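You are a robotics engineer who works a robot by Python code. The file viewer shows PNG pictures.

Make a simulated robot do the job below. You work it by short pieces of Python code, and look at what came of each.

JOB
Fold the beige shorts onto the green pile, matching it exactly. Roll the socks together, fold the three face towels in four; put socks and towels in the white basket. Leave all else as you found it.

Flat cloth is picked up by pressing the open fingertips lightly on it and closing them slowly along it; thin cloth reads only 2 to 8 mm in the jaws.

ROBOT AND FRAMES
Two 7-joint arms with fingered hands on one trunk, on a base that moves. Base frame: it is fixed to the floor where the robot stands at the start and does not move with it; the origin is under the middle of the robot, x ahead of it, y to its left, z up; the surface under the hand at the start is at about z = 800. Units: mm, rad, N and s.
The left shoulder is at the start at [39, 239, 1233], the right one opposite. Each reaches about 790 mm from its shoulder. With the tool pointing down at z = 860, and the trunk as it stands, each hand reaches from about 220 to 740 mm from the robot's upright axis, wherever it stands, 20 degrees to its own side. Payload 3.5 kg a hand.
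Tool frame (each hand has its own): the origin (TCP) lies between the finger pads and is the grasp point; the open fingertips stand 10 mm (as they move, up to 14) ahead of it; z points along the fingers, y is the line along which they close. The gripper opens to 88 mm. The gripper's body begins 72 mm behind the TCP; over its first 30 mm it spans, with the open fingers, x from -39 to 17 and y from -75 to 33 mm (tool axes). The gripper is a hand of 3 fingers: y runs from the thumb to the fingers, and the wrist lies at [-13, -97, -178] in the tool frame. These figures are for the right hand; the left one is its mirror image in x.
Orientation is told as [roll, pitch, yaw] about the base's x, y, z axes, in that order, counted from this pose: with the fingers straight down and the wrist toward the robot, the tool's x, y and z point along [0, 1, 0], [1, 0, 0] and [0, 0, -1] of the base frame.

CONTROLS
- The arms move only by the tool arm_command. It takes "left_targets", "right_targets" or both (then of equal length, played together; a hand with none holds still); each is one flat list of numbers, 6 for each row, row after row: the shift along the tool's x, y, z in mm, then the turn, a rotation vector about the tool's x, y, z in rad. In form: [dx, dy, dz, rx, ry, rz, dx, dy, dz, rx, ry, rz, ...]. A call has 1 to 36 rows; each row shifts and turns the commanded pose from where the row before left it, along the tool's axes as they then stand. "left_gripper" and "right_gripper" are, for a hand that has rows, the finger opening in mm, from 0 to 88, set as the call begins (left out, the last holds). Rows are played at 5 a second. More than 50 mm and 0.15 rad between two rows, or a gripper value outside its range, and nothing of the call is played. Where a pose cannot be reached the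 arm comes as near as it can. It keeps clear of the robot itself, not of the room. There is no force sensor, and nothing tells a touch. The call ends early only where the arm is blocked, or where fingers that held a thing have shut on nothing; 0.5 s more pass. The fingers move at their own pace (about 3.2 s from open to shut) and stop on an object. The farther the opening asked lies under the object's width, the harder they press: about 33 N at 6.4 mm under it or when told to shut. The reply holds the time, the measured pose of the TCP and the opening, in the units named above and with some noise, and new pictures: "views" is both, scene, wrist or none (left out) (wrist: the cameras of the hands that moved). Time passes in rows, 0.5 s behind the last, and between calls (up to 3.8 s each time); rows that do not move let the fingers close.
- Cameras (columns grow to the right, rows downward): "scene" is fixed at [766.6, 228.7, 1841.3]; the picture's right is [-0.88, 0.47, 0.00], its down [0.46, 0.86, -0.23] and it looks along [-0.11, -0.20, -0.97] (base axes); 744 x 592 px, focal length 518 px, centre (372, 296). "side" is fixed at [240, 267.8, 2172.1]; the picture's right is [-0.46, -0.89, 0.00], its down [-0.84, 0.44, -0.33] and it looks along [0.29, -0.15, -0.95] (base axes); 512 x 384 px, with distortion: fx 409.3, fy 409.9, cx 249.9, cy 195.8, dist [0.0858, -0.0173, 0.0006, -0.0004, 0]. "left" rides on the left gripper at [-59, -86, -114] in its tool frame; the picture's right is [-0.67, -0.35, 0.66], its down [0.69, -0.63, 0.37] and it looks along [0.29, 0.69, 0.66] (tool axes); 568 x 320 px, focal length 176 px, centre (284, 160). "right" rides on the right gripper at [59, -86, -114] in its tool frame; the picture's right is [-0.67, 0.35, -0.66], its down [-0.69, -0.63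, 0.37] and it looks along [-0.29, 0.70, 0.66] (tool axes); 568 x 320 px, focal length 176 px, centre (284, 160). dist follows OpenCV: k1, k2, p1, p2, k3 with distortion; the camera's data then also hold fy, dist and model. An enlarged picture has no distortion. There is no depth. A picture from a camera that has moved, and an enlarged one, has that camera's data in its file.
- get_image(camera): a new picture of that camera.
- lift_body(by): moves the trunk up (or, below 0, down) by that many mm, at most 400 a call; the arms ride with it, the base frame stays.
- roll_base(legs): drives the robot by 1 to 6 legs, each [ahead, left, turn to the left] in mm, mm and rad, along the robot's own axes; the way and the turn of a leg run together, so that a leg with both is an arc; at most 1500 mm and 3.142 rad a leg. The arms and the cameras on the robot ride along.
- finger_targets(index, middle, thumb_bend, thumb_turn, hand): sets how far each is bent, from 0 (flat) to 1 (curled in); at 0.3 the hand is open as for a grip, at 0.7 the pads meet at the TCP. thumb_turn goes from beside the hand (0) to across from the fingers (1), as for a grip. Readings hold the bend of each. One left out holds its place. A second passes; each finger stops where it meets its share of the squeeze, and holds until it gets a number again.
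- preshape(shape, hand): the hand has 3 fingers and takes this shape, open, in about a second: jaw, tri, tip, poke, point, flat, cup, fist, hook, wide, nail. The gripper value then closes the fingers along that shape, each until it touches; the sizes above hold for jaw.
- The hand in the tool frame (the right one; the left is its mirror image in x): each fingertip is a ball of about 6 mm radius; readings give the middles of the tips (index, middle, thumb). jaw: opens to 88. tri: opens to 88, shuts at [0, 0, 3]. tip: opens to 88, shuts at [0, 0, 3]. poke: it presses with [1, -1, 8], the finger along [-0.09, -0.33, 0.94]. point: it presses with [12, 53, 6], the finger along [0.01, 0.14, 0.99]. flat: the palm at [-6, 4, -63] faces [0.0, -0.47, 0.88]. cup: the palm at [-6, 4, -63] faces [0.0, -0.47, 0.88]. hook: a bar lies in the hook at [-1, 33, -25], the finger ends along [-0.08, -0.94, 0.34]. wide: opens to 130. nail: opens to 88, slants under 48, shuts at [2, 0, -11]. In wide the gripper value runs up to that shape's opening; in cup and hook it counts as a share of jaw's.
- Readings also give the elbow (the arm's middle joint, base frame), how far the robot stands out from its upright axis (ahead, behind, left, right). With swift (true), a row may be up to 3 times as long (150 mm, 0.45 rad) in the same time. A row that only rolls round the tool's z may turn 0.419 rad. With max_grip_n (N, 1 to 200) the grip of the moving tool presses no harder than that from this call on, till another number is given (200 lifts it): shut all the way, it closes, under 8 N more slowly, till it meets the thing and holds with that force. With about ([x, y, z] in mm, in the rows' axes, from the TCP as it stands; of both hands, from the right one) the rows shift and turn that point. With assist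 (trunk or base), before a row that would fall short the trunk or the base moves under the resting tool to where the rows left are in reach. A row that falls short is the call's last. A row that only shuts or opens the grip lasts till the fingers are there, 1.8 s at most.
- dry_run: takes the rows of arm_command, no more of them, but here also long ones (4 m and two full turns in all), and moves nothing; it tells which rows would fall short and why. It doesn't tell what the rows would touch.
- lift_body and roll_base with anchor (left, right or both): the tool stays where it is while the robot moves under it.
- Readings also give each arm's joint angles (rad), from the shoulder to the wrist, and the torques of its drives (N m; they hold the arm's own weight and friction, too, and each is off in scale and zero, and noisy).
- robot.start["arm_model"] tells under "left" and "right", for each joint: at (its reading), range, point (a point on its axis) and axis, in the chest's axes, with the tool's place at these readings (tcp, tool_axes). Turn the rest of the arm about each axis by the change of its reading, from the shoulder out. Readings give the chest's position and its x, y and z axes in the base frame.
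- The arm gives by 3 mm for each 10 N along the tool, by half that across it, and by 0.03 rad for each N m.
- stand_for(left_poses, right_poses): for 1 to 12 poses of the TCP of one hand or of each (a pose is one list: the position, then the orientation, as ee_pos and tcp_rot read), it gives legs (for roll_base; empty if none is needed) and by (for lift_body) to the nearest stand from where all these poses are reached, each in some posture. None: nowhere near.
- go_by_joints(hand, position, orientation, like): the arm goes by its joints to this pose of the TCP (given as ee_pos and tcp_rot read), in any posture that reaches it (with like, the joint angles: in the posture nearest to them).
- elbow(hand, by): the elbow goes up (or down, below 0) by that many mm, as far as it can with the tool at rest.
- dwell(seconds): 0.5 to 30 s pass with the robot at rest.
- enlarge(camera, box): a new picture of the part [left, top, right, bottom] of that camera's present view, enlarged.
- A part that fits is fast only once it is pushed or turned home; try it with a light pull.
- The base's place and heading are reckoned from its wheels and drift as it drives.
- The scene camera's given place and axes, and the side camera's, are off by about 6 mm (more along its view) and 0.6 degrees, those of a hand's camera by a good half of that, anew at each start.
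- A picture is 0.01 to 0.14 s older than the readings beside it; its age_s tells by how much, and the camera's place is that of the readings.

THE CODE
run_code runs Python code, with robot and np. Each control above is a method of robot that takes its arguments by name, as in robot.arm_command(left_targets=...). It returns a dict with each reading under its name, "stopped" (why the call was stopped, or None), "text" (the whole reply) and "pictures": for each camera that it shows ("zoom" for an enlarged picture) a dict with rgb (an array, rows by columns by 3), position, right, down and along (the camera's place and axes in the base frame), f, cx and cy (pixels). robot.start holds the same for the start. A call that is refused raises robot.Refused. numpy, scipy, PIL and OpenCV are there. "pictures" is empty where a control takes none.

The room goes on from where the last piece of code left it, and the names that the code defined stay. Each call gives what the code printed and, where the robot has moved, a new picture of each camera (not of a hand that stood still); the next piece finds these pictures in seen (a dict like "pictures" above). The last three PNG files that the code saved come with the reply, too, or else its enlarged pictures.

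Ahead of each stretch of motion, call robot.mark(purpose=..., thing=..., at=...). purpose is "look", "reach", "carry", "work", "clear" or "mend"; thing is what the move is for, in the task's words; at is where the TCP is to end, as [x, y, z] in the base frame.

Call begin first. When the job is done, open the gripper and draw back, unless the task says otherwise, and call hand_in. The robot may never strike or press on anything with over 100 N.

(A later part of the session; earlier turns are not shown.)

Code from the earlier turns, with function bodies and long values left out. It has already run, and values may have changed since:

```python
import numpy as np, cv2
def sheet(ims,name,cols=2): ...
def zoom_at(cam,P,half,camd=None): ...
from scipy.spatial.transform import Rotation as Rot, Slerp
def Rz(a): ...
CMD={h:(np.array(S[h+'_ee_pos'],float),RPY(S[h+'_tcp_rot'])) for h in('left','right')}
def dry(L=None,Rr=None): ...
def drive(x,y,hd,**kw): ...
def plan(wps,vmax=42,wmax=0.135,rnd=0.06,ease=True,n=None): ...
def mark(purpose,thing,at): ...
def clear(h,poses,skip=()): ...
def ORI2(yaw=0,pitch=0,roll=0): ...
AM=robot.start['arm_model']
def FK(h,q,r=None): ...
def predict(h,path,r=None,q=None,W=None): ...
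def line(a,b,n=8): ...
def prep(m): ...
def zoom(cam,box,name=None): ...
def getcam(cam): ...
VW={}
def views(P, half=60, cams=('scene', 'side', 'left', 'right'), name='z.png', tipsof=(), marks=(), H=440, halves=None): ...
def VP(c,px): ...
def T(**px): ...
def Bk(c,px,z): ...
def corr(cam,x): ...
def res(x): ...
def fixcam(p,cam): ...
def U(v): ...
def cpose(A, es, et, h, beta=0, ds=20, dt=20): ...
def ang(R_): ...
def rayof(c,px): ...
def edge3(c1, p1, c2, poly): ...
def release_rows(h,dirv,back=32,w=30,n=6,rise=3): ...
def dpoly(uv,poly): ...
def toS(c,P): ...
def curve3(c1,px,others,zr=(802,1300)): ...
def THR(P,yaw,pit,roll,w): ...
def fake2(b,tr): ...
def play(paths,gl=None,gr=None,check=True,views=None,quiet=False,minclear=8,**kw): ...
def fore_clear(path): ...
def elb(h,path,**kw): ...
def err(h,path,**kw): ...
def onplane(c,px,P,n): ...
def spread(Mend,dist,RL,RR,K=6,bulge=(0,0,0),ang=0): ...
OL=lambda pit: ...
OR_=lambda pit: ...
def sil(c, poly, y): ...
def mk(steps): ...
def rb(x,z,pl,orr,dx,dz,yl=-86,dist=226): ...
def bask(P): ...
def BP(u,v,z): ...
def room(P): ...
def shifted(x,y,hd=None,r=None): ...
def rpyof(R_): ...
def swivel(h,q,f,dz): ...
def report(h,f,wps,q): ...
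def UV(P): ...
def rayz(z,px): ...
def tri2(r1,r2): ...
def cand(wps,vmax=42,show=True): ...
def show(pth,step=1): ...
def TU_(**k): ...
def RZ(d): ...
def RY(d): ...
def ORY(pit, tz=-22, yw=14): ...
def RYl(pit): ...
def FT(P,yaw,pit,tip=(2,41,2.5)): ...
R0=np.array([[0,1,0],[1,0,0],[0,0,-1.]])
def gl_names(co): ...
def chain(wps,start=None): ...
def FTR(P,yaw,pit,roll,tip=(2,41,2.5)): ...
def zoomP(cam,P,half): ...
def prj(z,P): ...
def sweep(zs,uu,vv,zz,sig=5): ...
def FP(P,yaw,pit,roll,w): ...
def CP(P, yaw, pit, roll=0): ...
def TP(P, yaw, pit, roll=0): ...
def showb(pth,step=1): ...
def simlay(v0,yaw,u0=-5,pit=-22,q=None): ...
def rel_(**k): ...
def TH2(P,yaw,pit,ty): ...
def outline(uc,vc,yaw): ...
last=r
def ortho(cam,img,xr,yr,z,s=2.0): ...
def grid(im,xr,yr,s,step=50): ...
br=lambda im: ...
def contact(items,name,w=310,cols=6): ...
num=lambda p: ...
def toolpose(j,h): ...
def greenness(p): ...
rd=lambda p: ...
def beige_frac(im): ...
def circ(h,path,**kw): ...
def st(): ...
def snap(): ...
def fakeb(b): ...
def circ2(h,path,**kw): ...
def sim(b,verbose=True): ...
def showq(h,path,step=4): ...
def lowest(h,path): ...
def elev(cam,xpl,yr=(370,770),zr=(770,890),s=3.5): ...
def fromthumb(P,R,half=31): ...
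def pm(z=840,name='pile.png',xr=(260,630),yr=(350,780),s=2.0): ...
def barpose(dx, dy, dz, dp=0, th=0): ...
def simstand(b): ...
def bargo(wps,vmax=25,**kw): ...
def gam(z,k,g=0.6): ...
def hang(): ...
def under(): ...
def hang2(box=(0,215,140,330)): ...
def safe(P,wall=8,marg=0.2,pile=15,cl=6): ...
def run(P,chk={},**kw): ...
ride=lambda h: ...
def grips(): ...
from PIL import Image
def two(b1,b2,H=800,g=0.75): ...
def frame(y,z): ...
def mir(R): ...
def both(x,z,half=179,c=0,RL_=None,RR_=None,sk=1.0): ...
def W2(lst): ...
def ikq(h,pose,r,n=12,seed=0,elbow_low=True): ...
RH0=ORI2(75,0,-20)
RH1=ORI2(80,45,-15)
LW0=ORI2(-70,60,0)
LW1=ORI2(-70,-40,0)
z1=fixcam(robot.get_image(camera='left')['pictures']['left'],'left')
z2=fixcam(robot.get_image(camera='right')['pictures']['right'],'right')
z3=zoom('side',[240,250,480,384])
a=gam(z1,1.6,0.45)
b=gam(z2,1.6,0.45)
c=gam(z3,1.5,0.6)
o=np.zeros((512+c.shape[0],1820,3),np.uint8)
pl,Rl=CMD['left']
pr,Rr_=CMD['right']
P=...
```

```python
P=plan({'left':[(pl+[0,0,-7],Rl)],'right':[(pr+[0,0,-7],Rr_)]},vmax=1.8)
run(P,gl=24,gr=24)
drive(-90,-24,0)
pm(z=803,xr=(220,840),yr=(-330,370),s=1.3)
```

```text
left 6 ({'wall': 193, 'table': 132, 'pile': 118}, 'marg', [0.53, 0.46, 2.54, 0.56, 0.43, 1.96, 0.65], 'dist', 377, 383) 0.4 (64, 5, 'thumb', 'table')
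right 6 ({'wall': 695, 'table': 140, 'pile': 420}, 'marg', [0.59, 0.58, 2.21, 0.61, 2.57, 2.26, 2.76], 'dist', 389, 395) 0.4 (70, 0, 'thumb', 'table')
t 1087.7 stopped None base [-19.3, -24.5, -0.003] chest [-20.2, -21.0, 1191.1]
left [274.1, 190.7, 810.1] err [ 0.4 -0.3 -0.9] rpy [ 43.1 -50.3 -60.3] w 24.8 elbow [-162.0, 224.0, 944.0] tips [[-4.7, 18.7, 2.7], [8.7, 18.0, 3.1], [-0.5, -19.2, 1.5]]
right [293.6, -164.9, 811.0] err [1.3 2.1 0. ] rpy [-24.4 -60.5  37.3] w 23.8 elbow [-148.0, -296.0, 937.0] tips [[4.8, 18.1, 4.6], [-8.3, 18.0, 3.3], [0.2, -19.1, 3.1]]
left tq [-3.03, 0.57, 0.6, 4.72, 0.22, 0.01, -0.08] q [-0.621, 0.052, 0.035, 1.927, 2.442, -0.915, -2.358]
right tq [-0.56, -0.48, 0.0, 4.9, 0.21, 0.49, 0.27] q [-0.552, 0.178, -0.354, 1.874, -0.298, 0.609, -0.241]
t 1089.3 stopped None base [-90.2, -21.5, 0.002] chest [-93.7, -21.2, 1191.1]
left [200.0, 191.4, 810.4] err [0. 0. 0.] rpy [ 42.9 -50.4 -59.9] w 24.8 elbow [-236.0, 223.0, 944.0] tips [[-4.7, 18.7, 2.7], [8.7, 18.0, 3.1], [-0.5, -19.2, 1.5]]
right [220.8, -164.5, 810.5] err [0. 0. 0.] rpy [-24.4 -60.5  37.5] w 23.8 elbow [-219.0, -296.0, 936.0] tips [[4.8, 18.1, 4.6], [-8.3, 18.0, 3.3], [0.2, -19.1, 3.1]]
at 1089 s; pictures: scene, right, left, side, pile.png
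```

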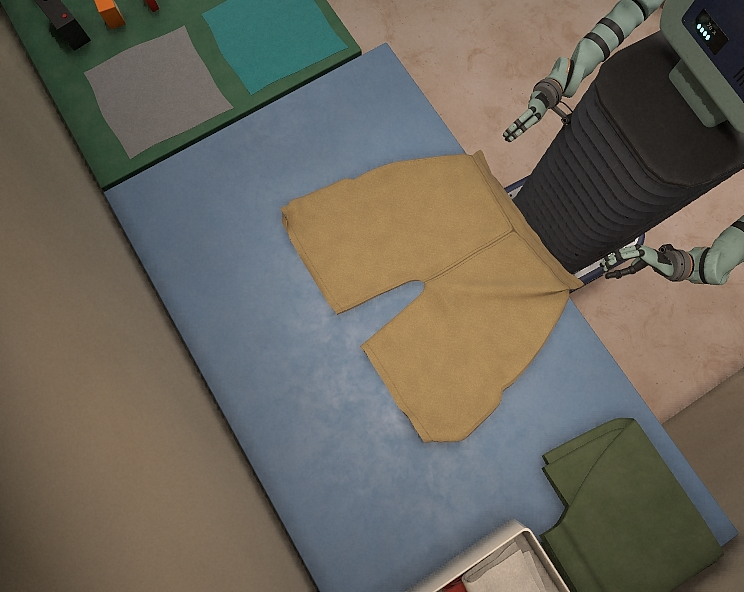

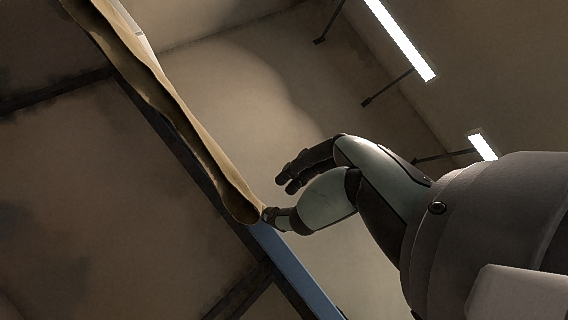

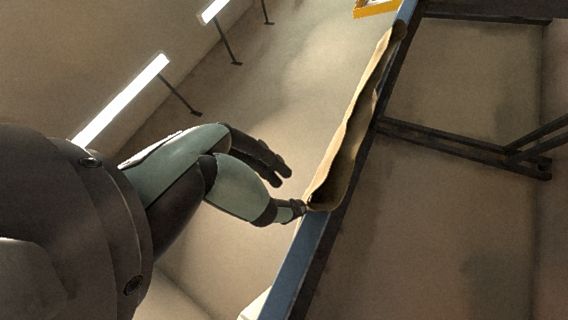

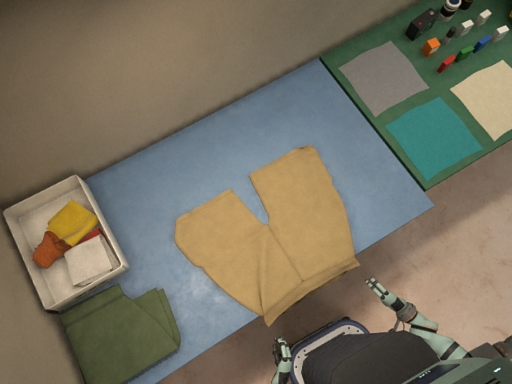

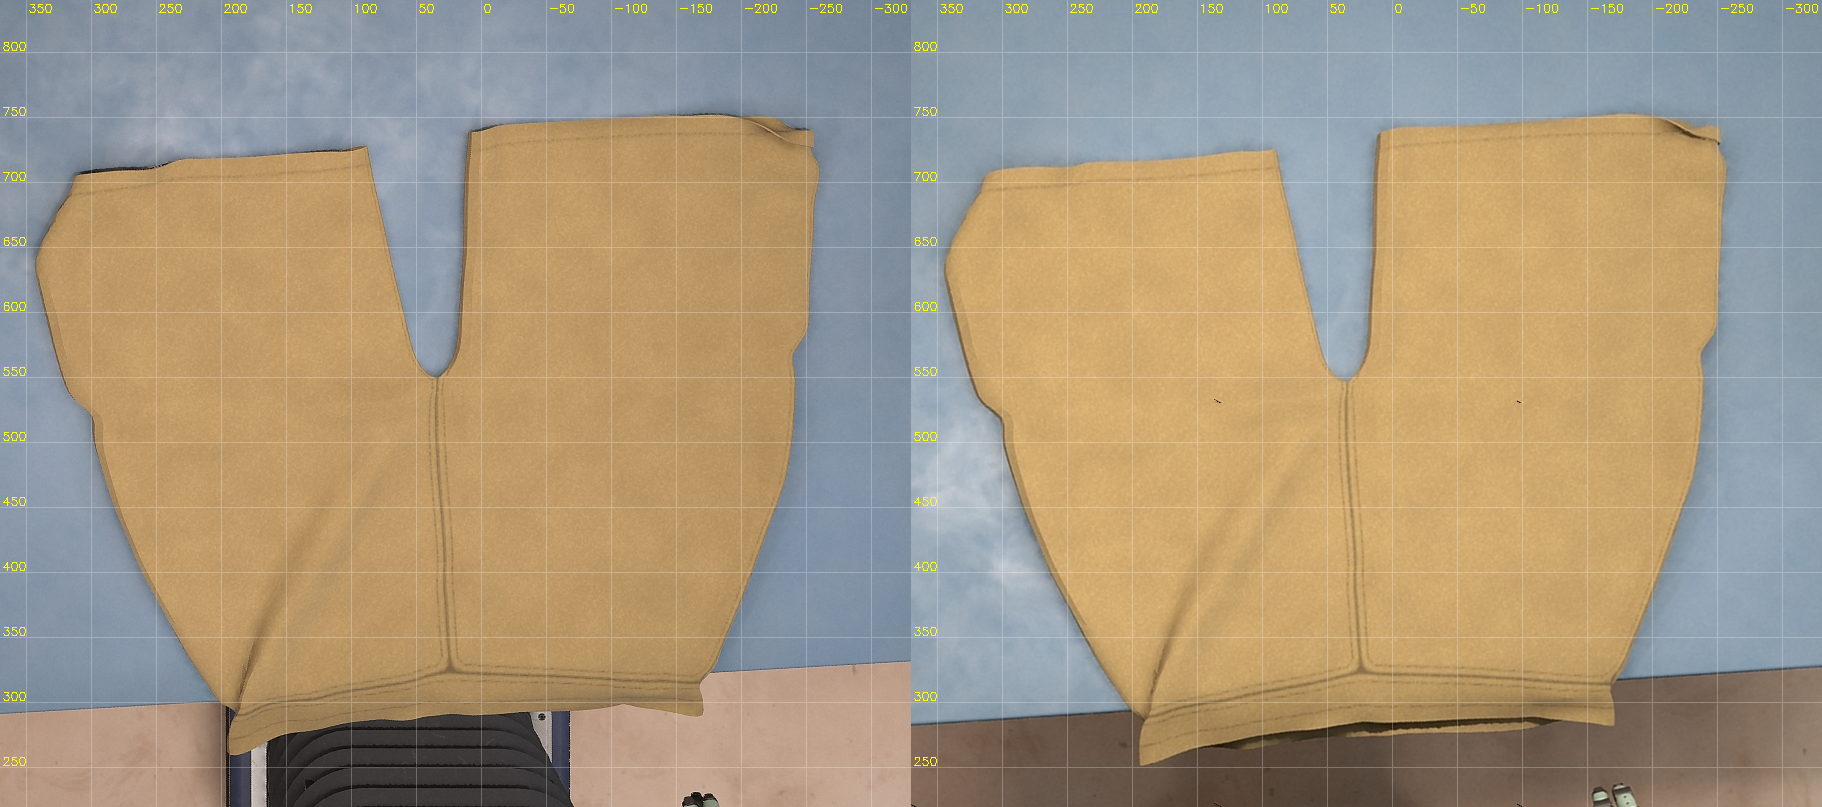

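```python
views(np.array([270,190,790.]),half=70,cams=('scene','side','left'))
wR=[((262,-175,885),Rr_),((400,-170,930),ORI2(38,45,-8)),((570,-152,930),ORI2(42,0,-20))]
for wL in ([((205,180,820),Slerp([0,1],Rot.from_matrix([Rl,ORI2(-85,60,0)]))(0.35).as_matrix()),((208,160,828),Slerp([0,1],Rot.from_matrix([Rl,ORI2(-85,60,0)]))(0.7).as_matrix()),((210,140,830),ORI2(-85,60,0))],):
    P=plan({'left':wL,'right':wR},vmax=35,wmax=0.1)
    for h in P: print(h,circ2(h,P[h]),err(h,P[h]),clear(h,P[h]),elb(h,P[h]))
    print(dry(L=P['left'],Rr=P['right']))
```

```text
left ({'wall': 176, 'table': 121, 'pile': 112}, 'marg', [0.54, 0.48, 2.33, 0.59, 0.08, 1.27, 0.67], 'dist', 383, 457) 0.2 (38, 17, 'wrist', 'table') ('elbow end', [-63.0, 379.0, 931.0], 'q', [-0.03, 0.58, -0.24, 1.56, 2.78, -1.6, -1.39], 'min clear', [('table', (38, 17, 'w')), ('pile', (68, 17, 'w'))])
right ({'wall': 677, 'table': 169, 'pile': 440}, 'marg', [0.61, 0.58, 1.74, 0.36, 1.75, 1.68, 2.54], 'dist', 329, 517) 0.4 (94, 6, 'thumb', 'table') ('elbow end', [230.0, -346.0, 1087.0], 'q', [1.13, 0.57, -0.82, 1.2, 1.11, -1.18, 0.25], 'min clear', [('table', (151, 8, 'w')), ('table2', (256, 12, 'fore0'))])
every row is in reach
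left fingertips at the last pose, as now bent (base frame): [[207.0, 128.0, 844.0], [221.0, 129.0, 844.0], [210.0, 148.0, 812.0]]
right fingertips at the last pose, as now bent (base frame): [[582.0, -138.0, 924.0], [590.0, -147.0, 930.0], [557.0, -166.0, 927.0]]
at 1089 s; pictures: scene, side, z.png
```

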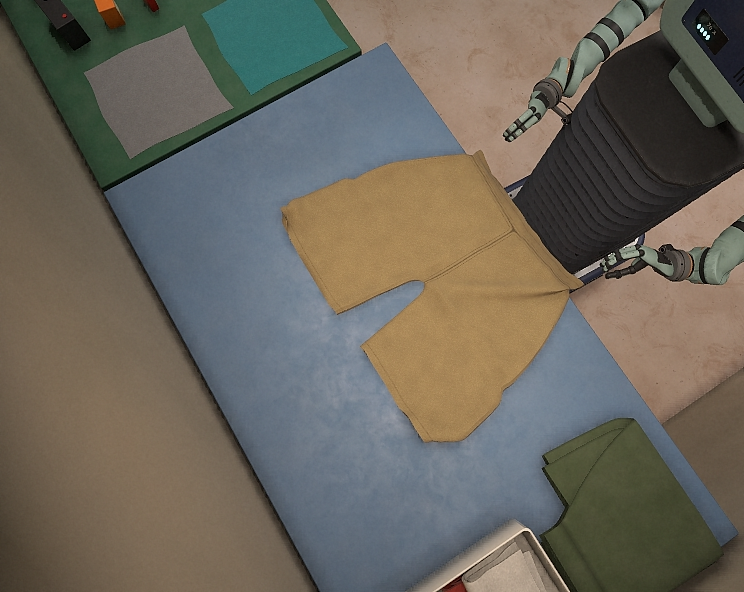

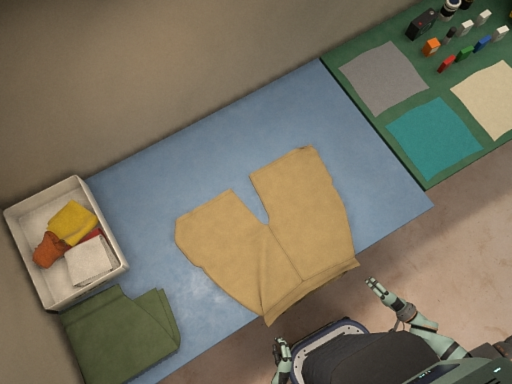

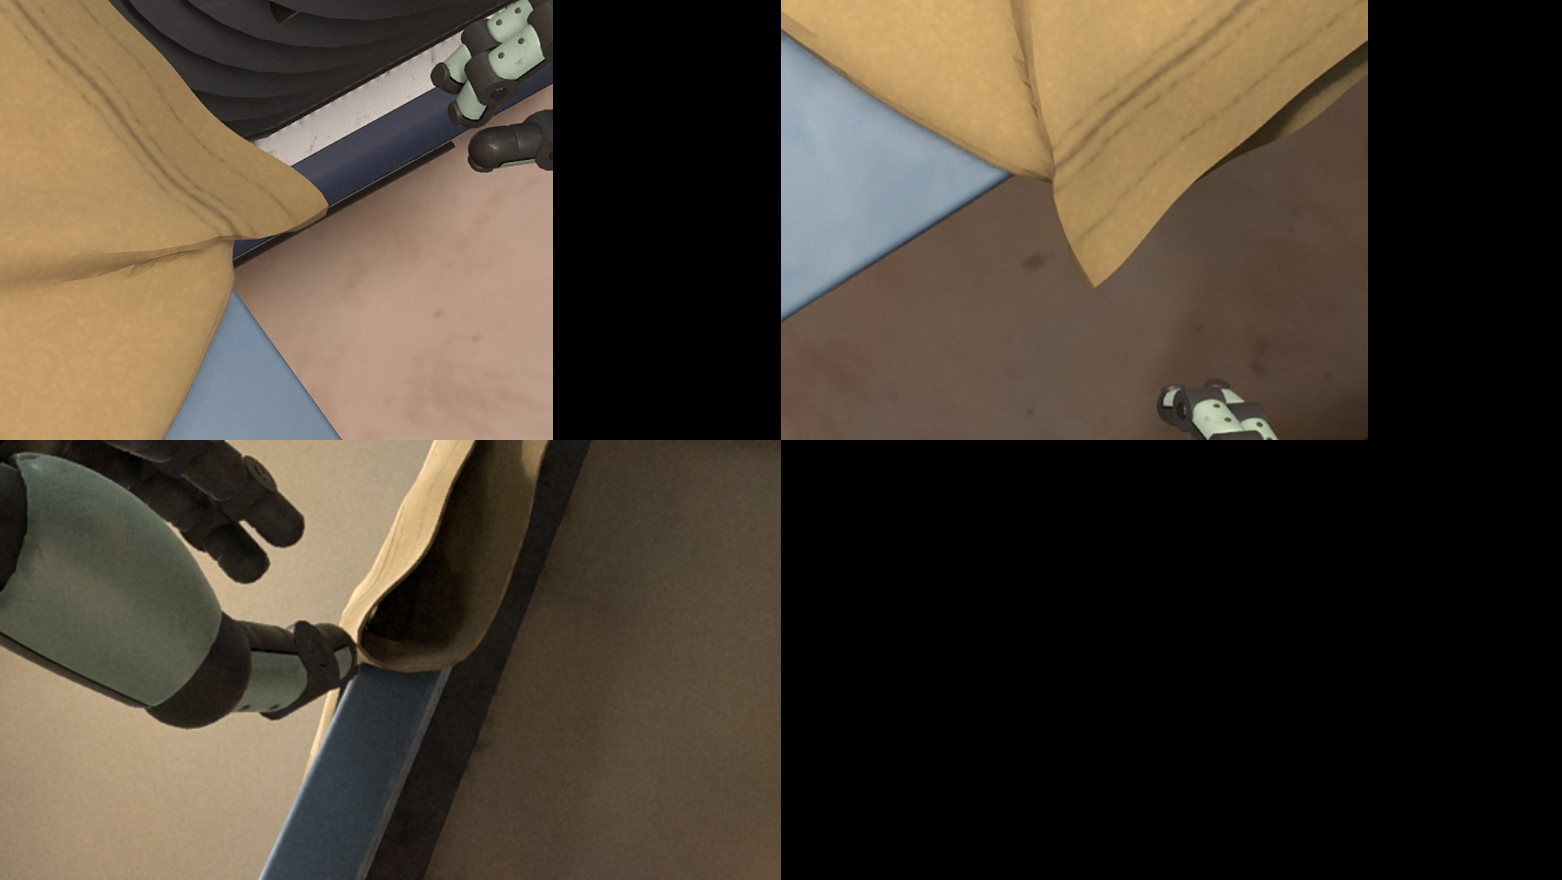

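```python
print(T(scene=(327,208),side=(1095,288),left=(360,635)),T(scene=(233,238),side=(1053,165)))
def slerp(A,B,t): return Slerp([0,1],Rot.from_matrix([A,B]))(t).as_matrix()
def simseq(h,segs,q0):
    # segs: [(stand,[poses...])]; poses chained within a stand
    q=np.array(q0); out=[]
    for b,poses in segs:
        r=fakeb(b); pth=chain(poses[1:],poses[0]); pth=[poses[0]]*3+pth
        c=circ2(h,pth,r=r,q=q); o=predict(h,pth,r=r,q=q); e=max(np.linalg.norm(FK(h,qq,r)[0]-pp[0]) for (qq,_),pp in zip(o[2:],pth[2:]))
        q=o[-1][0]; print('  ',b,c,'err',round(e,1),'q',q.round(2),'elb',o[-1][1][3].round())
    return q
def ride(pose,b0,b1):
    M=Rz(b1[2]-b0[2]); return (M@(np.array(pose[0])-[b0[0],b0[1],0])+[b1[0],b1[1],0],M@pose[1])
b0=(-90,-21.5,0)
for b1,b2 in [((-20,50,33),(-20,-170,27)),((-30,20,30),(-30,-200,25))]:
  for y0,y1,p1 in [(-45,-60,-35),(-35,-55,-30)]:
    print(b1,y0)
    L0=ORI2(y0,60,0); L1=ORI2(y1,p1,0); st=ride(CMD['left'],b0,b1); g=np.array([270,178,800.])
    mid=(np.array([275,140,895.]),slerp(L0,L1,0.4))
    simseq('left',[(b1,[st,(g-L0[:,2]*60,L0),(g,L0),mid]),(b2,[ride(mid,b1,b2),(np.array([295,-150,818.]),L1)])],last['left_joint angles'])
    print('   mid after ride',ride(mid,b1,b2)[0].round())
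```

```text
(array([254.3, 191.9, 798.7]), [4.1, 3.2, 3.9]) (array([290.5, 187.9, 799.7]), [0.1, 0.1])
(-20, 50, 33) -45
   (-20, 50, 33) ({'wall': 123, 'table': 158, 'pile': 132}, 'marg', [0.53, 0.45, 1.61, 0.4, 0.42, 1.8, 0.64], 'dist', 338, 466) err 0.2 q [ 0.55  0.44 -0.93  2.12  1.1  -1.07  0.07] elb [-38. 433. 944.]
   (-20, -170, 27) ({'wall': 390, 'table': 171, 'pile': 235}, 'marg', [1.7, 0.31, 1.31, 0.4, 1.34, 0.93, 2.33], 'dist', 338, 493) err 0.2 q [ 1.09 -0.09 -1.25  1.36  1.53 -1.93  0.67] elb [ 165.   81. 1023.]
   mid after ride [ 283. -111.  895.]
(-20, 50, 33) -35
   (-20, 50, 33) ({'wall': 127, 'table': 169, 'pile': 145}, 'marg', [0.53, 0.45, 1.66, 0.35, 0.42, 1.66, 0.64], 'dist', 326, 452) err 0.3 q [ 0.32  0.28 -0.81  2.17  0.94 -1.2   0.04] elb [-77. 370. 905.]
   (-20, -170, 27) ({'wall': 393, 'table': 171, 'pile': 240}, 'marg', [1.47, 0.25, 1.56, 0.35, 1.58, 0.72, 2.35], 'dist', 326, 480) err 0.2 q [ 0.79 -0.16 -1.    1.44  1.28 -2.14  0.65] elb [115.  59. 967.]
   mid after ride [ 283. -111.  895.]
(-30, 20, 30) -45
   (-30, 20, 30) ({'wall': 146, 'table': 156, 'pile': 135}, 'marg', [0.53, 0.45, 1.62, 0.39, 0.38, 1.84, 0.64], 'dist', 336, 469) err 0.3 q [ 0.59  0.58 -0.92  2.13  1.15 -0.95  0.05] elb [-39. 442. 968.]
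   (-30, -200, 25) ({'wall': 399, 'table': 170, 'pile': 252}, 'marg', [1.74, 0.45, 1.26, 0.39, 1.28, 1.03, 2.35], 'dist', 336, 482) err 0.2 q [ 1.15  0.04 -1.31  1.43  1.58 -1.84  0.65] elb [ 171.   83. 1040.]
   mid after ride [ 284. -107.  895.]
(-30, 20, 30) -35
   (-30, 20, 30) ({'wall': 151, 'table': 168, 'pile': 148}, 'marg', [0.53, 0.45, 1.7, 0.34, 0.42, 1.73, 0.64], 'dist', 324, 453) err 0.3 q [ 0.34  0.41 -0.75  2.18  1.   -1.13  0.04] elb [-78. 378. 918.]
   (-30, -200, 25) ({'wall': 401, 'table': 171, 'pile': 252}, 'marg', [1.49, 0.39, 1.52, 0.34, 1.48, 0.8, 2.34], 'dist', 324, 469) err 0.2 q [ 0.87 -0.01 -1.04  1.5   1.38 -2.06  0.66] elb [124.  70. 979.]
   mid after ride [ 284. -107.  895.]
at 1089 s; pictures: none, as the robot has not moved
```

```python
def foldposes(b1,b2):
    L0=ORI2(-45,60,0); L1=ORI2(-60,-35,0); RH0=ORI2(72,0,-25); RH1=ORI2(75,40,-18)
    gl_=np.array([270,176,798.]); gr_=np.array([615,322,806.])
    midL=(np.array([272,142,890.]),slerp(L0,L1,0.42)); midR=(np.array([622,185,1020.]),slerp(RH0,RH1,0.3))
    A={'left':[(gl_-L0[:,2]*60,L0),(gl_,L0),midL],'right':[(gr_+[-10,0,60],RH0),(gr_,RH0),midR]}
    B={'left':[(np.array([295,-150,818.]),L1)],'right':[(np.array([650,-245,822.]),RH1)]}
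    return A,B
for b1,b2 in [((-20,55,34),(-20,-175,29)),((-10,60,33),(-10,-175,29))]:
    A,B=foldposes(b1,b2)
    preR=[((262,-175,880),Rr_),((420,-170,915),ORI2(38,50,-8))]
    L=[CMD['left'],CMD['left']]+[ride(p,b1,b0) for p in A['left']]+[ride(p,b2,b0) for p in B['left']]
    Rq=preR+[ride(p,b1,b0) for p in A['right']]+[ride(p,b2,b0) for p in B['right']]
    print(b1,b2,'mid after ride',ride(A['left'][-1],b1,b2)[0].round(),ride(A['right'][-1],b1,b2)[0].round())
    Lp=[];Rp=[];pl_=CMD['left'];pr_=CMD['right']
    for a,b in zip(L,Rq):
        Lp+=line(pl_,a,5); Rp+=line(pr_,(np.array(b[0],float),b[1]),5); pl_=a; pr_=(np.array(b[0],float),b[1])
    print(dry(L=Lp,Rr=Rp)); print(circ2('left',Lp)[1:],circ2('right',Rp)[1:])
```

```text
(-20, 55, 34) (-20, -175, 29) mid after ride [ 278. -114.  890.] [ 631. -101. 1020.]
every row is in reach
left fingertips at the last pose, as now bent (base frame): [[193.0, -165.0, 805.0], [207.0, -165.0, 805.0], [198.0, -136.0, 827.0]]
right fingertips at the last pose, as now bent (base frame): [[472.0, -393.0, 829.0], [479.0, -404.0, 833.0], [455.0, -417.0, 807.0]]
('marg', [0.54, 0.29, 1.32, 0.41, 0.42, 0.93, 0.65], 'dist', 342, 497) ('marg', [0.62, 0.59, 1.68, 0.41, 0.32, 1.73, 1.26], 'dist', 341, 563)
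(-10, 60, 33) (-10, -175, 29) mid after ride [ 277. -113.  890.] [ 629.  -94. 1020.]
every row is in reach
left fingertips at the last pose, as now bent (base frame): [[185.0, -161.0, 805.0], [199.0, -160.0, 805.0], [189.0, -131.0, 827.0]]
right fingertips at the last pose, as now bent (base frame): [[463.0, -388.0, 829.0], [470.0, -400.0, 833.0], [446.0, -413.0, 807.0]]
('marg', [0.54, 0.29, 1.35, 0.37, 0.42, 0.85, 0.65], 'dist', 331, 489) ('marg', [0.62, 0.59, 1.24, 0.41, 1.46, 1.7, 2.55], 'dist', 341, 557)
at 1089 s; pictures: scene, side
```

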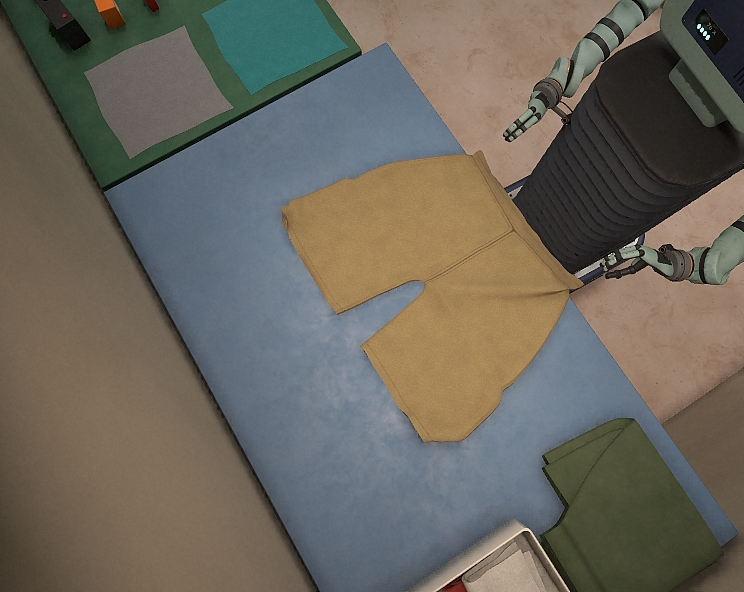

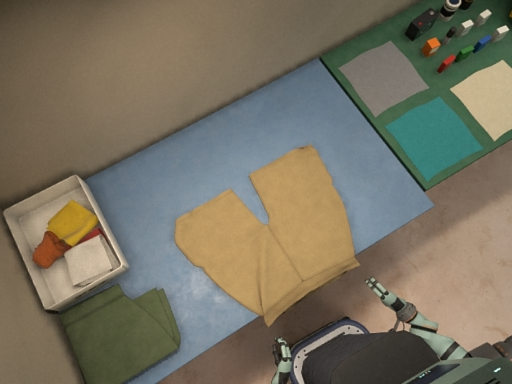

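```python
b1=(-20,55,34); b2=(-20,-175,29); A,B=foldposes(b1,b2); RH0=A['right'][1][1]; L0=A['left'][1][1]
mark('mend','beige shorts',[615,322,806])
tgt=ride((np.array([600,318,885.]),RH0),b1,b0)
P=plan({'right':[((250,-172,875),Rr_),((420,-170,910),ORI2(38,50,-8)),tgt]},vmax=42)
run(P,gr=44)
drive(*b1)
views(np.array([620,325,803.]),half=110,cams=('scene','side','right'),tipsof=('right',))
```

```text
right 15 ({'wall': 679, 'table': 150, 'pile': 441}, 'marg', [0.61, 0.59, 1.75, 0.41, 2.01, 1.72, 2.54], 'dist', 343, 523) 0.3 (75, 4, 'thumb', 'table')
t 1093.4 stopped None base [-90.0, -21.5, 0.002] chest [-90.4, -21.1, 1191.1]
right [571.8, -150.1, 884.3] err [ 0.7  0.1 -0.7] rpy [-25.    0.1  38. ] w 42.8 elbow [223.0, -330.0, 1053.0] tips [[4.9, 27.6, 4.0], [-9.0, 28.2, 3.2], [0.6, -28.9, 2.6]]
right tq [10.27, 2.41, 4.04, 3.37, -0.18, 0.2, 0.25] q [1.04, 0.48, -0.798, 1.19, 0.838, -1.171, 0.349]
t 1095.8 stopped None base [-20.8, 52.1, 0.582] chest [-18.0, 56.4, 1191.1]
left [110.6, 394.1, 809.7] err [0. 0. 0.] rpy [ 42.6 -50.3 -26.5] w 24.8 elbow [-274.0, 181.0, 944.0] tips [[-4.7, 18.7, 2.7], [8.7, 18.0, 3.1], [-0.5, -19.2, 1.5]]
right [607.2, 310.5, 883.8] err [0. 0. 0.] rpy [-25.    0.1  71.2] w 42.8 elbow [413.0, -31.0, 1053.0] tips [[4.9, 27.6, 4.0], [-9.0, 28.2, 3.2], [0.6, -28.9, 2.6]]
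at 1096 s; pictures: scene, right, left, side, z.png
```

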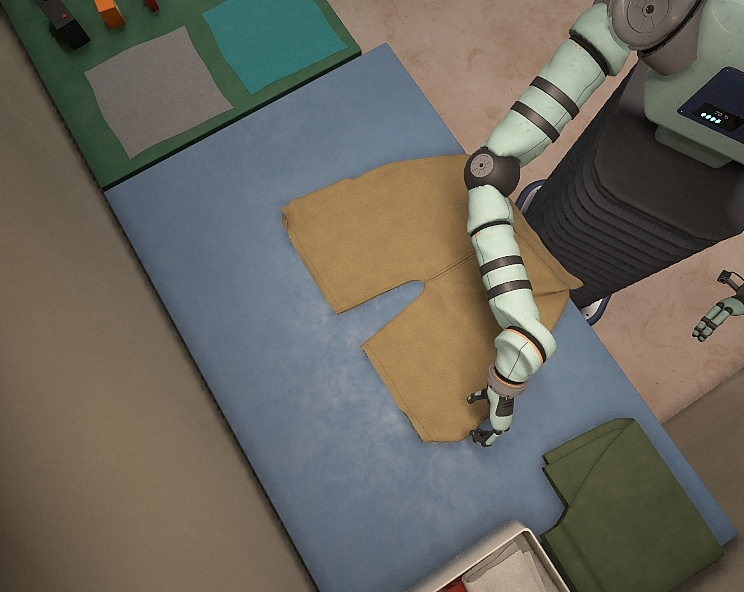

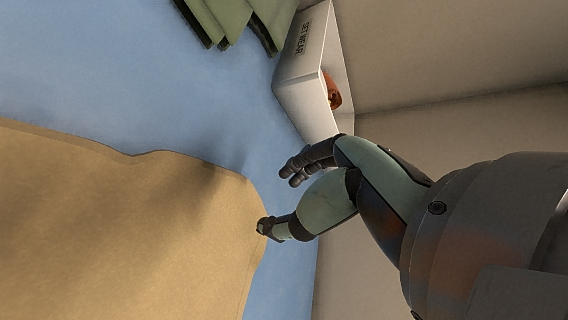

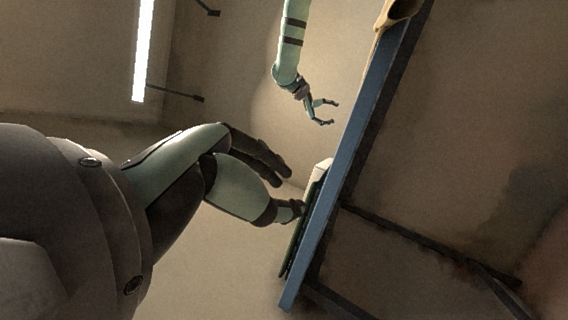

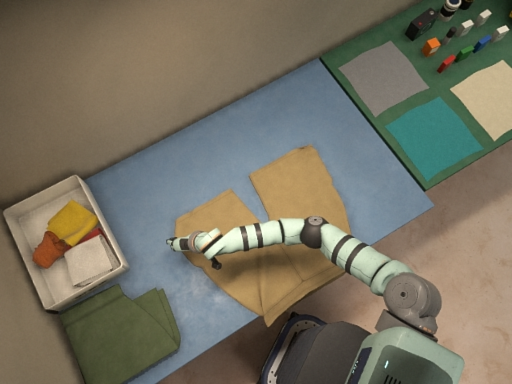

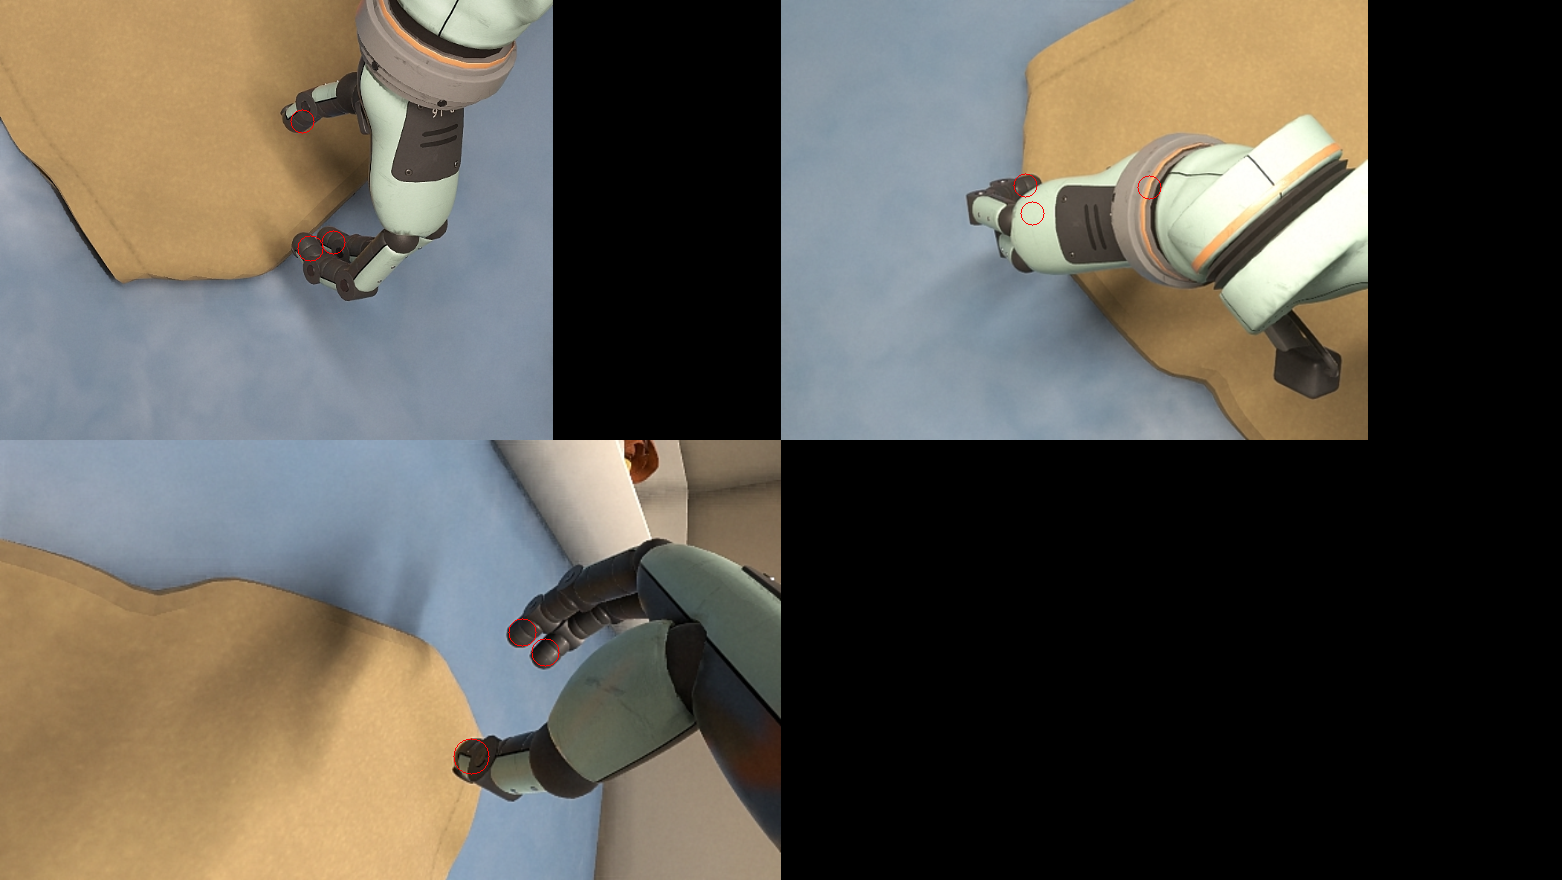

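```python
RH0=CMD['right'][1]
tp=np.array(last['right_fingertips'])@RH0.T; print('tips rel',tp.round(1))
zR=804+6-tp[:,2].min(); GR=np.array([613,321,zR]); print(GR,(GR+tp).round(1))
GL=np.array([277,176,798.])
preL=GL+np.array([-42,42,-2.])
mark('mend','beige shorts',GL)
P=plan({'left':[((175,305,805),slerp(CMD['left'][1],L0,0.6)),(preL,L0)],'right':[(GR+[-2,-4,45],RH0),(GR+[0,0,14],RH0)]},vmax=[35,25])
run(P,gl=66)
views(np.array([265,185,790.]),half=70,cams=('scene','side','left'),tipsof=('left',),marks=[GL])
```

```text
tips rel [[  6.3  27.   -5.8]
 [ 18.1  23.6   0.8]
 [ -8.8 -27.5  -2.6]]
[613.         321.         815.75033488] [[619.3 348.  810. ]
 [631.1 344.6 816.6]
 [604.2 293.5 813.2]]
left 11 ({'wall': 117, 'table': 165, 'pile': 138}, 'marg', [0.54, 0.47, 2.04, 0.59, 0.41, 1.79, 0.67], 'dist', 383, 455) 0.2 (80, 10, 'knuckle', 'table')
right 11 ({'wall': 492, 'table': 131, 'pile': 210}, 'marg', [1.92, 0.78, 1.72, 0.9, 2.02, 1.71, 2.67], 'dist', 522, 550) 0.2 (57, 10, 'thumb', 'table')
t 1099.0 stopped None base [-20.8, 52.1, 0.582] chest [-17.5, 56.3, 1191.1]
left [234.1, 216.8, 796.6] err [-0.9 -1.2  0.6] rpy [ -0.1 -60.  -44.6] w 65.3 elbow [-172.0, 340.0, 898.0] tips [[-5.0, 39.4, 2.7], [8.6, 39.0, 2.5], [0.2, -39.1, 3.1]]
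right [612.9, 320.4, 829.8] err [-0.1 -0.6  0. ] rpy [-25.    0.1  71.2] w 42.8 elbow [398.0, -9.0, 1042.0] tips [[4.9, 27.6, 4.0], [-9.0, 28.2, 3.2], [0.6, -28.9, 2.6]]
left tq [3.8, -0.34, 1.26, 4.61, 0.39, 0.07, -0.11] q [-0.026, 0.321, -0.517, 1.597, 2.431, -1.082, -1.679]
right tq [10.35, 2.3, 3.57, 3.01, -0.05, 0.2, 0.27] q [1.037, 0.386, -0.841, 0.969, 0.745, -0.967, 0.269]
at 1099 s; pictures: scene, right, left, side, z.png
```

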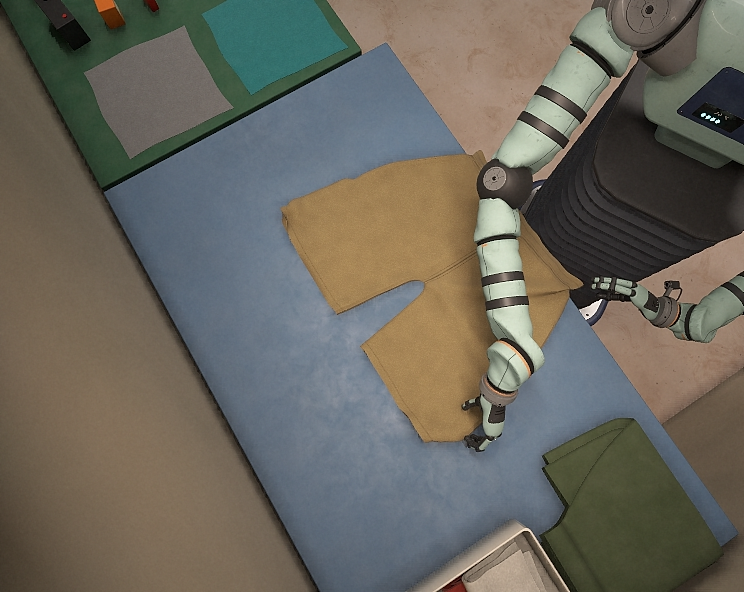

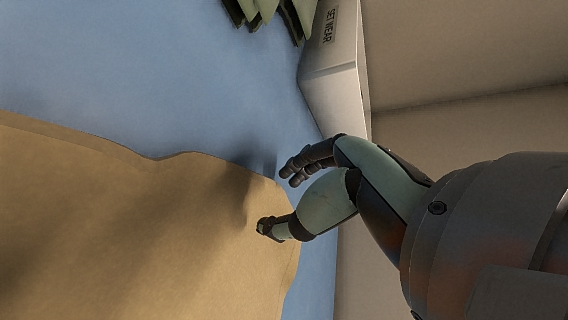

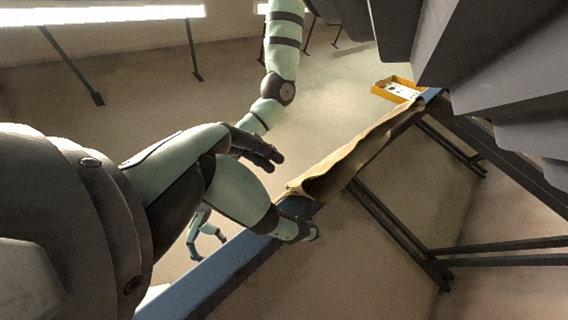

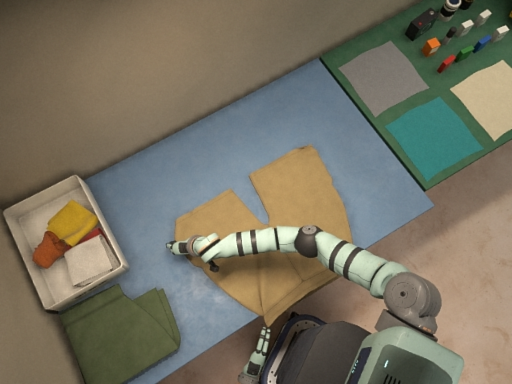

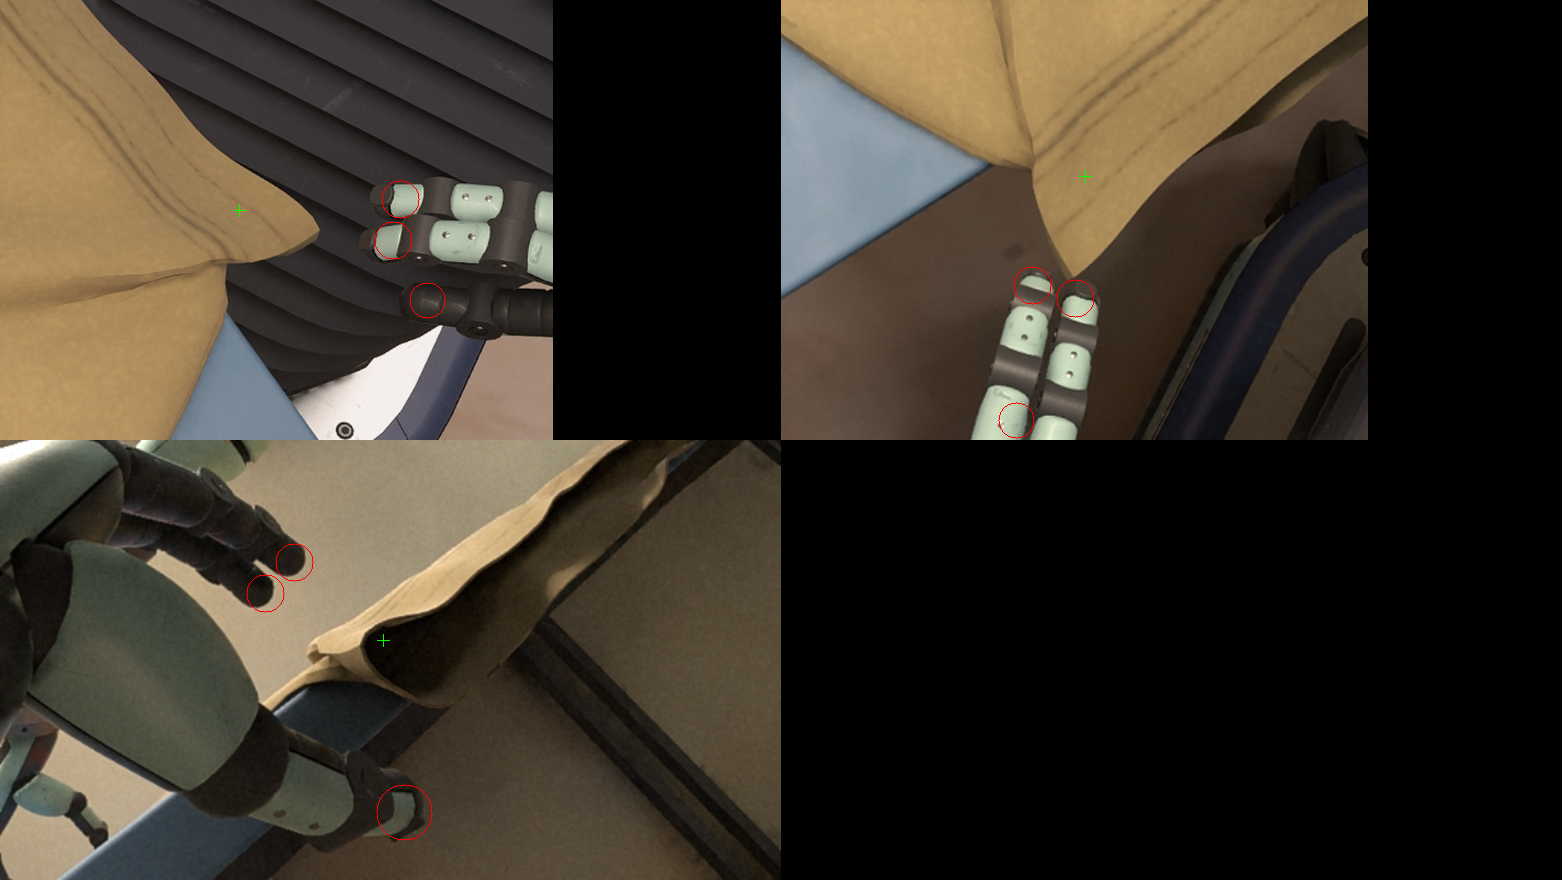

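```python
def rayat(c,px,axis,val):
    cam,uv=VP(c,px); d=cam['along']+cam['right']*(uv[0]-cam['cx'])/cam['f']+cam['down']*(uv[1]-cam['cy'])/cam['f']
    t=(val-cam['position'][axis])/d[axis]; return (cam['position']+t*d).round(1)
print('corner',T(scene=(318,230),side=(1075,277),left=(363,640)))
for px in [(380,678),(440,708),(500,668),(550,615)]:
    print(px,[ (rayat('left',px,0,x).tolist(), round(float(np.hypot(297-x,800-rayat('left',px,0,x)[2])))) for x in (255,265,275,285)])
print('table edge',[rayat('left',px,2,800) for px in [(280,695),(150,805),(70,868)]])
```

```text
corner (array([254.8, 193.1, 798. ]), [3.5, 2.9, 1.6])
(380, 678) [([255.0, 196.7, 787.8], 44), ([265.0, 191.9, 788.3], 34), ([275.0, 187.1, 788.9], 25), ([285.0, 182.2, 789.4], 16)]
(440, 708) [([255.0, 188.1, 770.3], 51), ([265.0, 182.8, 769.7], 44), ([275.0, 177.4, 769.2], 38), ([285.0, 172.1, 768.7], 34)]
(500, 668) [([255.0, 163.0, 767.1], 53), ([265.0, 156.1, 766.4], 46), ([275.0, 149.2, 765.7], 41), ([285.0, 142.3, 765.0], 37)]
(550, 615) [([255.0, 133.8, 768.7], 52), ([265.0, 125.1, 768.1], 45), ([275.0, 116.4, 767.5], 39), ([285.0, 107.7, 766.8], 35)]
table edge [array([244.2, 227.4, 800. ]), array([261.7, 267.2, 800. ]), array([264.5, 289.9, 800. ])]
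at 1099 s; pictures: none, as the robot has not moved
```

```python
L0=ORI2(-45,72,0); GL=np.array([279,175,794.])
mark('mend','beige shorts',GL)
P=plan({'left':[(GL+[-32,32,0],L0),(GL,L0)],'right':[(GR+[0,0,9],RH0),(GR,RH0)]},vmax=[10,11],wmax=0.08)
run(P,chk=dict(cl=4))
P=plan({'left':[(GL+[0,0,1],L0),(GL+[0,0,6],L0)],'right':[(GR,RH0),(GR+[0,0,0.5],RH0)]},n=13,ease=False)
run(P,gl=0,gr=0,max_grip_n=22,chk=dict(cl=4))
a=[]
for c,Pp,hf in (('left',GL,60),('right',GR,60),('scene',GL,60),('scene',GR,70)):
    z=zoom_at(c,Pp,hf,getcam(c)); im=gam(z,440/z['rgb'].shape[0],0.8); pad=np.zeros((440,781,3),np.uint8); pad[:im.shape[0],:im.shape[1]]=im[:440,:781]; a.append(pad)
sheet(a,'z.png')
```

```text
left 9 ({'wall': 159, 'table': 131, 'pile': 111}, 'marg', [1.14, 0.49, 2.05, 0.95, 0.2, 1.51, 1.15], 'dist', 458, 508) 0.2 (41, 8, 'palm', 'table')
right 9 ({'wall': 496, 'table': 136, 'pile': 206}, 'marg', [1.92, 0.76, 1.71, 0.85, 2.11, 1.91, 2.75], 'dist', 550, 555) 0.1 (43, 8, 'thumb', 'table')
t 1101.2 stopped None base [-20.8, 52.1, 0.582] chest [-17.2, 56.1, 1190.9]
left [278.7, 174.0, 794.4] err [-0.3 -1.   0.4] rpy [  0.6 -72.  -45.5] w 65.3 elbow [-111.0, 300.0, 887.0] tips [[-5.0, 39.4, 2.7], [8.6, 39.0, 2.5], [0.2, -39.1, 3.1]]
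right [612.9, 320.8, 816.2] err [-0.1 -0.2  0.4] rpy [-25.    0.1  71.2] w 42.8 elbow [394.0, -4.0, 1038.0] tips [[4.9, 27.6, 4.0], [-9.0, 28.2, 3.2], [0.6, -28.9, 2.6]]
left tq [5.09, -2.56, 0.91, 4.27, 0.28, 0.01, -0.08] q [0.07, 0.099, -0.504, 1.283, 2.632, -1.288, -1.855]
right tq [10.84, 2.19, 3.53, 3.17, -0.04, 0.26, 0.23] q [1.033, 0.365, -0.85, 0.922, 0.724, -0.92, 0.255]
left 13 ({'wall': 211, 'table': 132, 'pile': 111}, 'marg', [1.23, 0.5, 2.06, 1.22, 0.23, 1.57, 1.15], 'dist', 503, 506) 0.4 (41, 0, 'palm', 'table')
right 13 ({'wall': 499, 'table': 136, 'pile': 206}, 'marg', [1.93, 0.76, 1.71, 0.86, 2.13, 1.96, 2.76], 'dist', 555, 555) 0.3 (43, 11, 'thumb', 'table')
t 1104.2 stopped None base [-20.8, 52.1, 0.582] chest [-17.6, 56.0, 1190.9]
left [278.1, 173.8, 800.9] err [-0.9 -1.2  0.9] rpy [  0.7 -72.  -45.7] w 0.0 elbow [-115.0, 300.0, 887.0] tips [[-5.2, 2.0, 3.1], [9.1, 4.1, 4.5], [1.4, -11.8, 3.5]]
right [612.8, 320.7, 816.5] err [-0.2 -0.3  0.2] rpy [-25.    0.1  71.2] w 0.0 elbow [394.0, -4.0, 1039.0] tips [[5.8, -0.6, 3.1], [-9.6, 0.7, 2.6], [-1.8, 0.4, 1.3]]
left tq [3.88, -1.48, 0.9, 3.44, -0.04, 0.34, -0.1] q [0.061, 0.106, -0.508, 1.318, 2.618, -1.269, -1.843]
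right tq [10.59, 1.56, 3.58, 3.09, -0.03, 0.27, 0.21] q [1.033, 0.365, -0.85, 0.92, 0.724, -0.92, 0.255]
at 1105 s; pictures: scene, right, left, side, z.png
```

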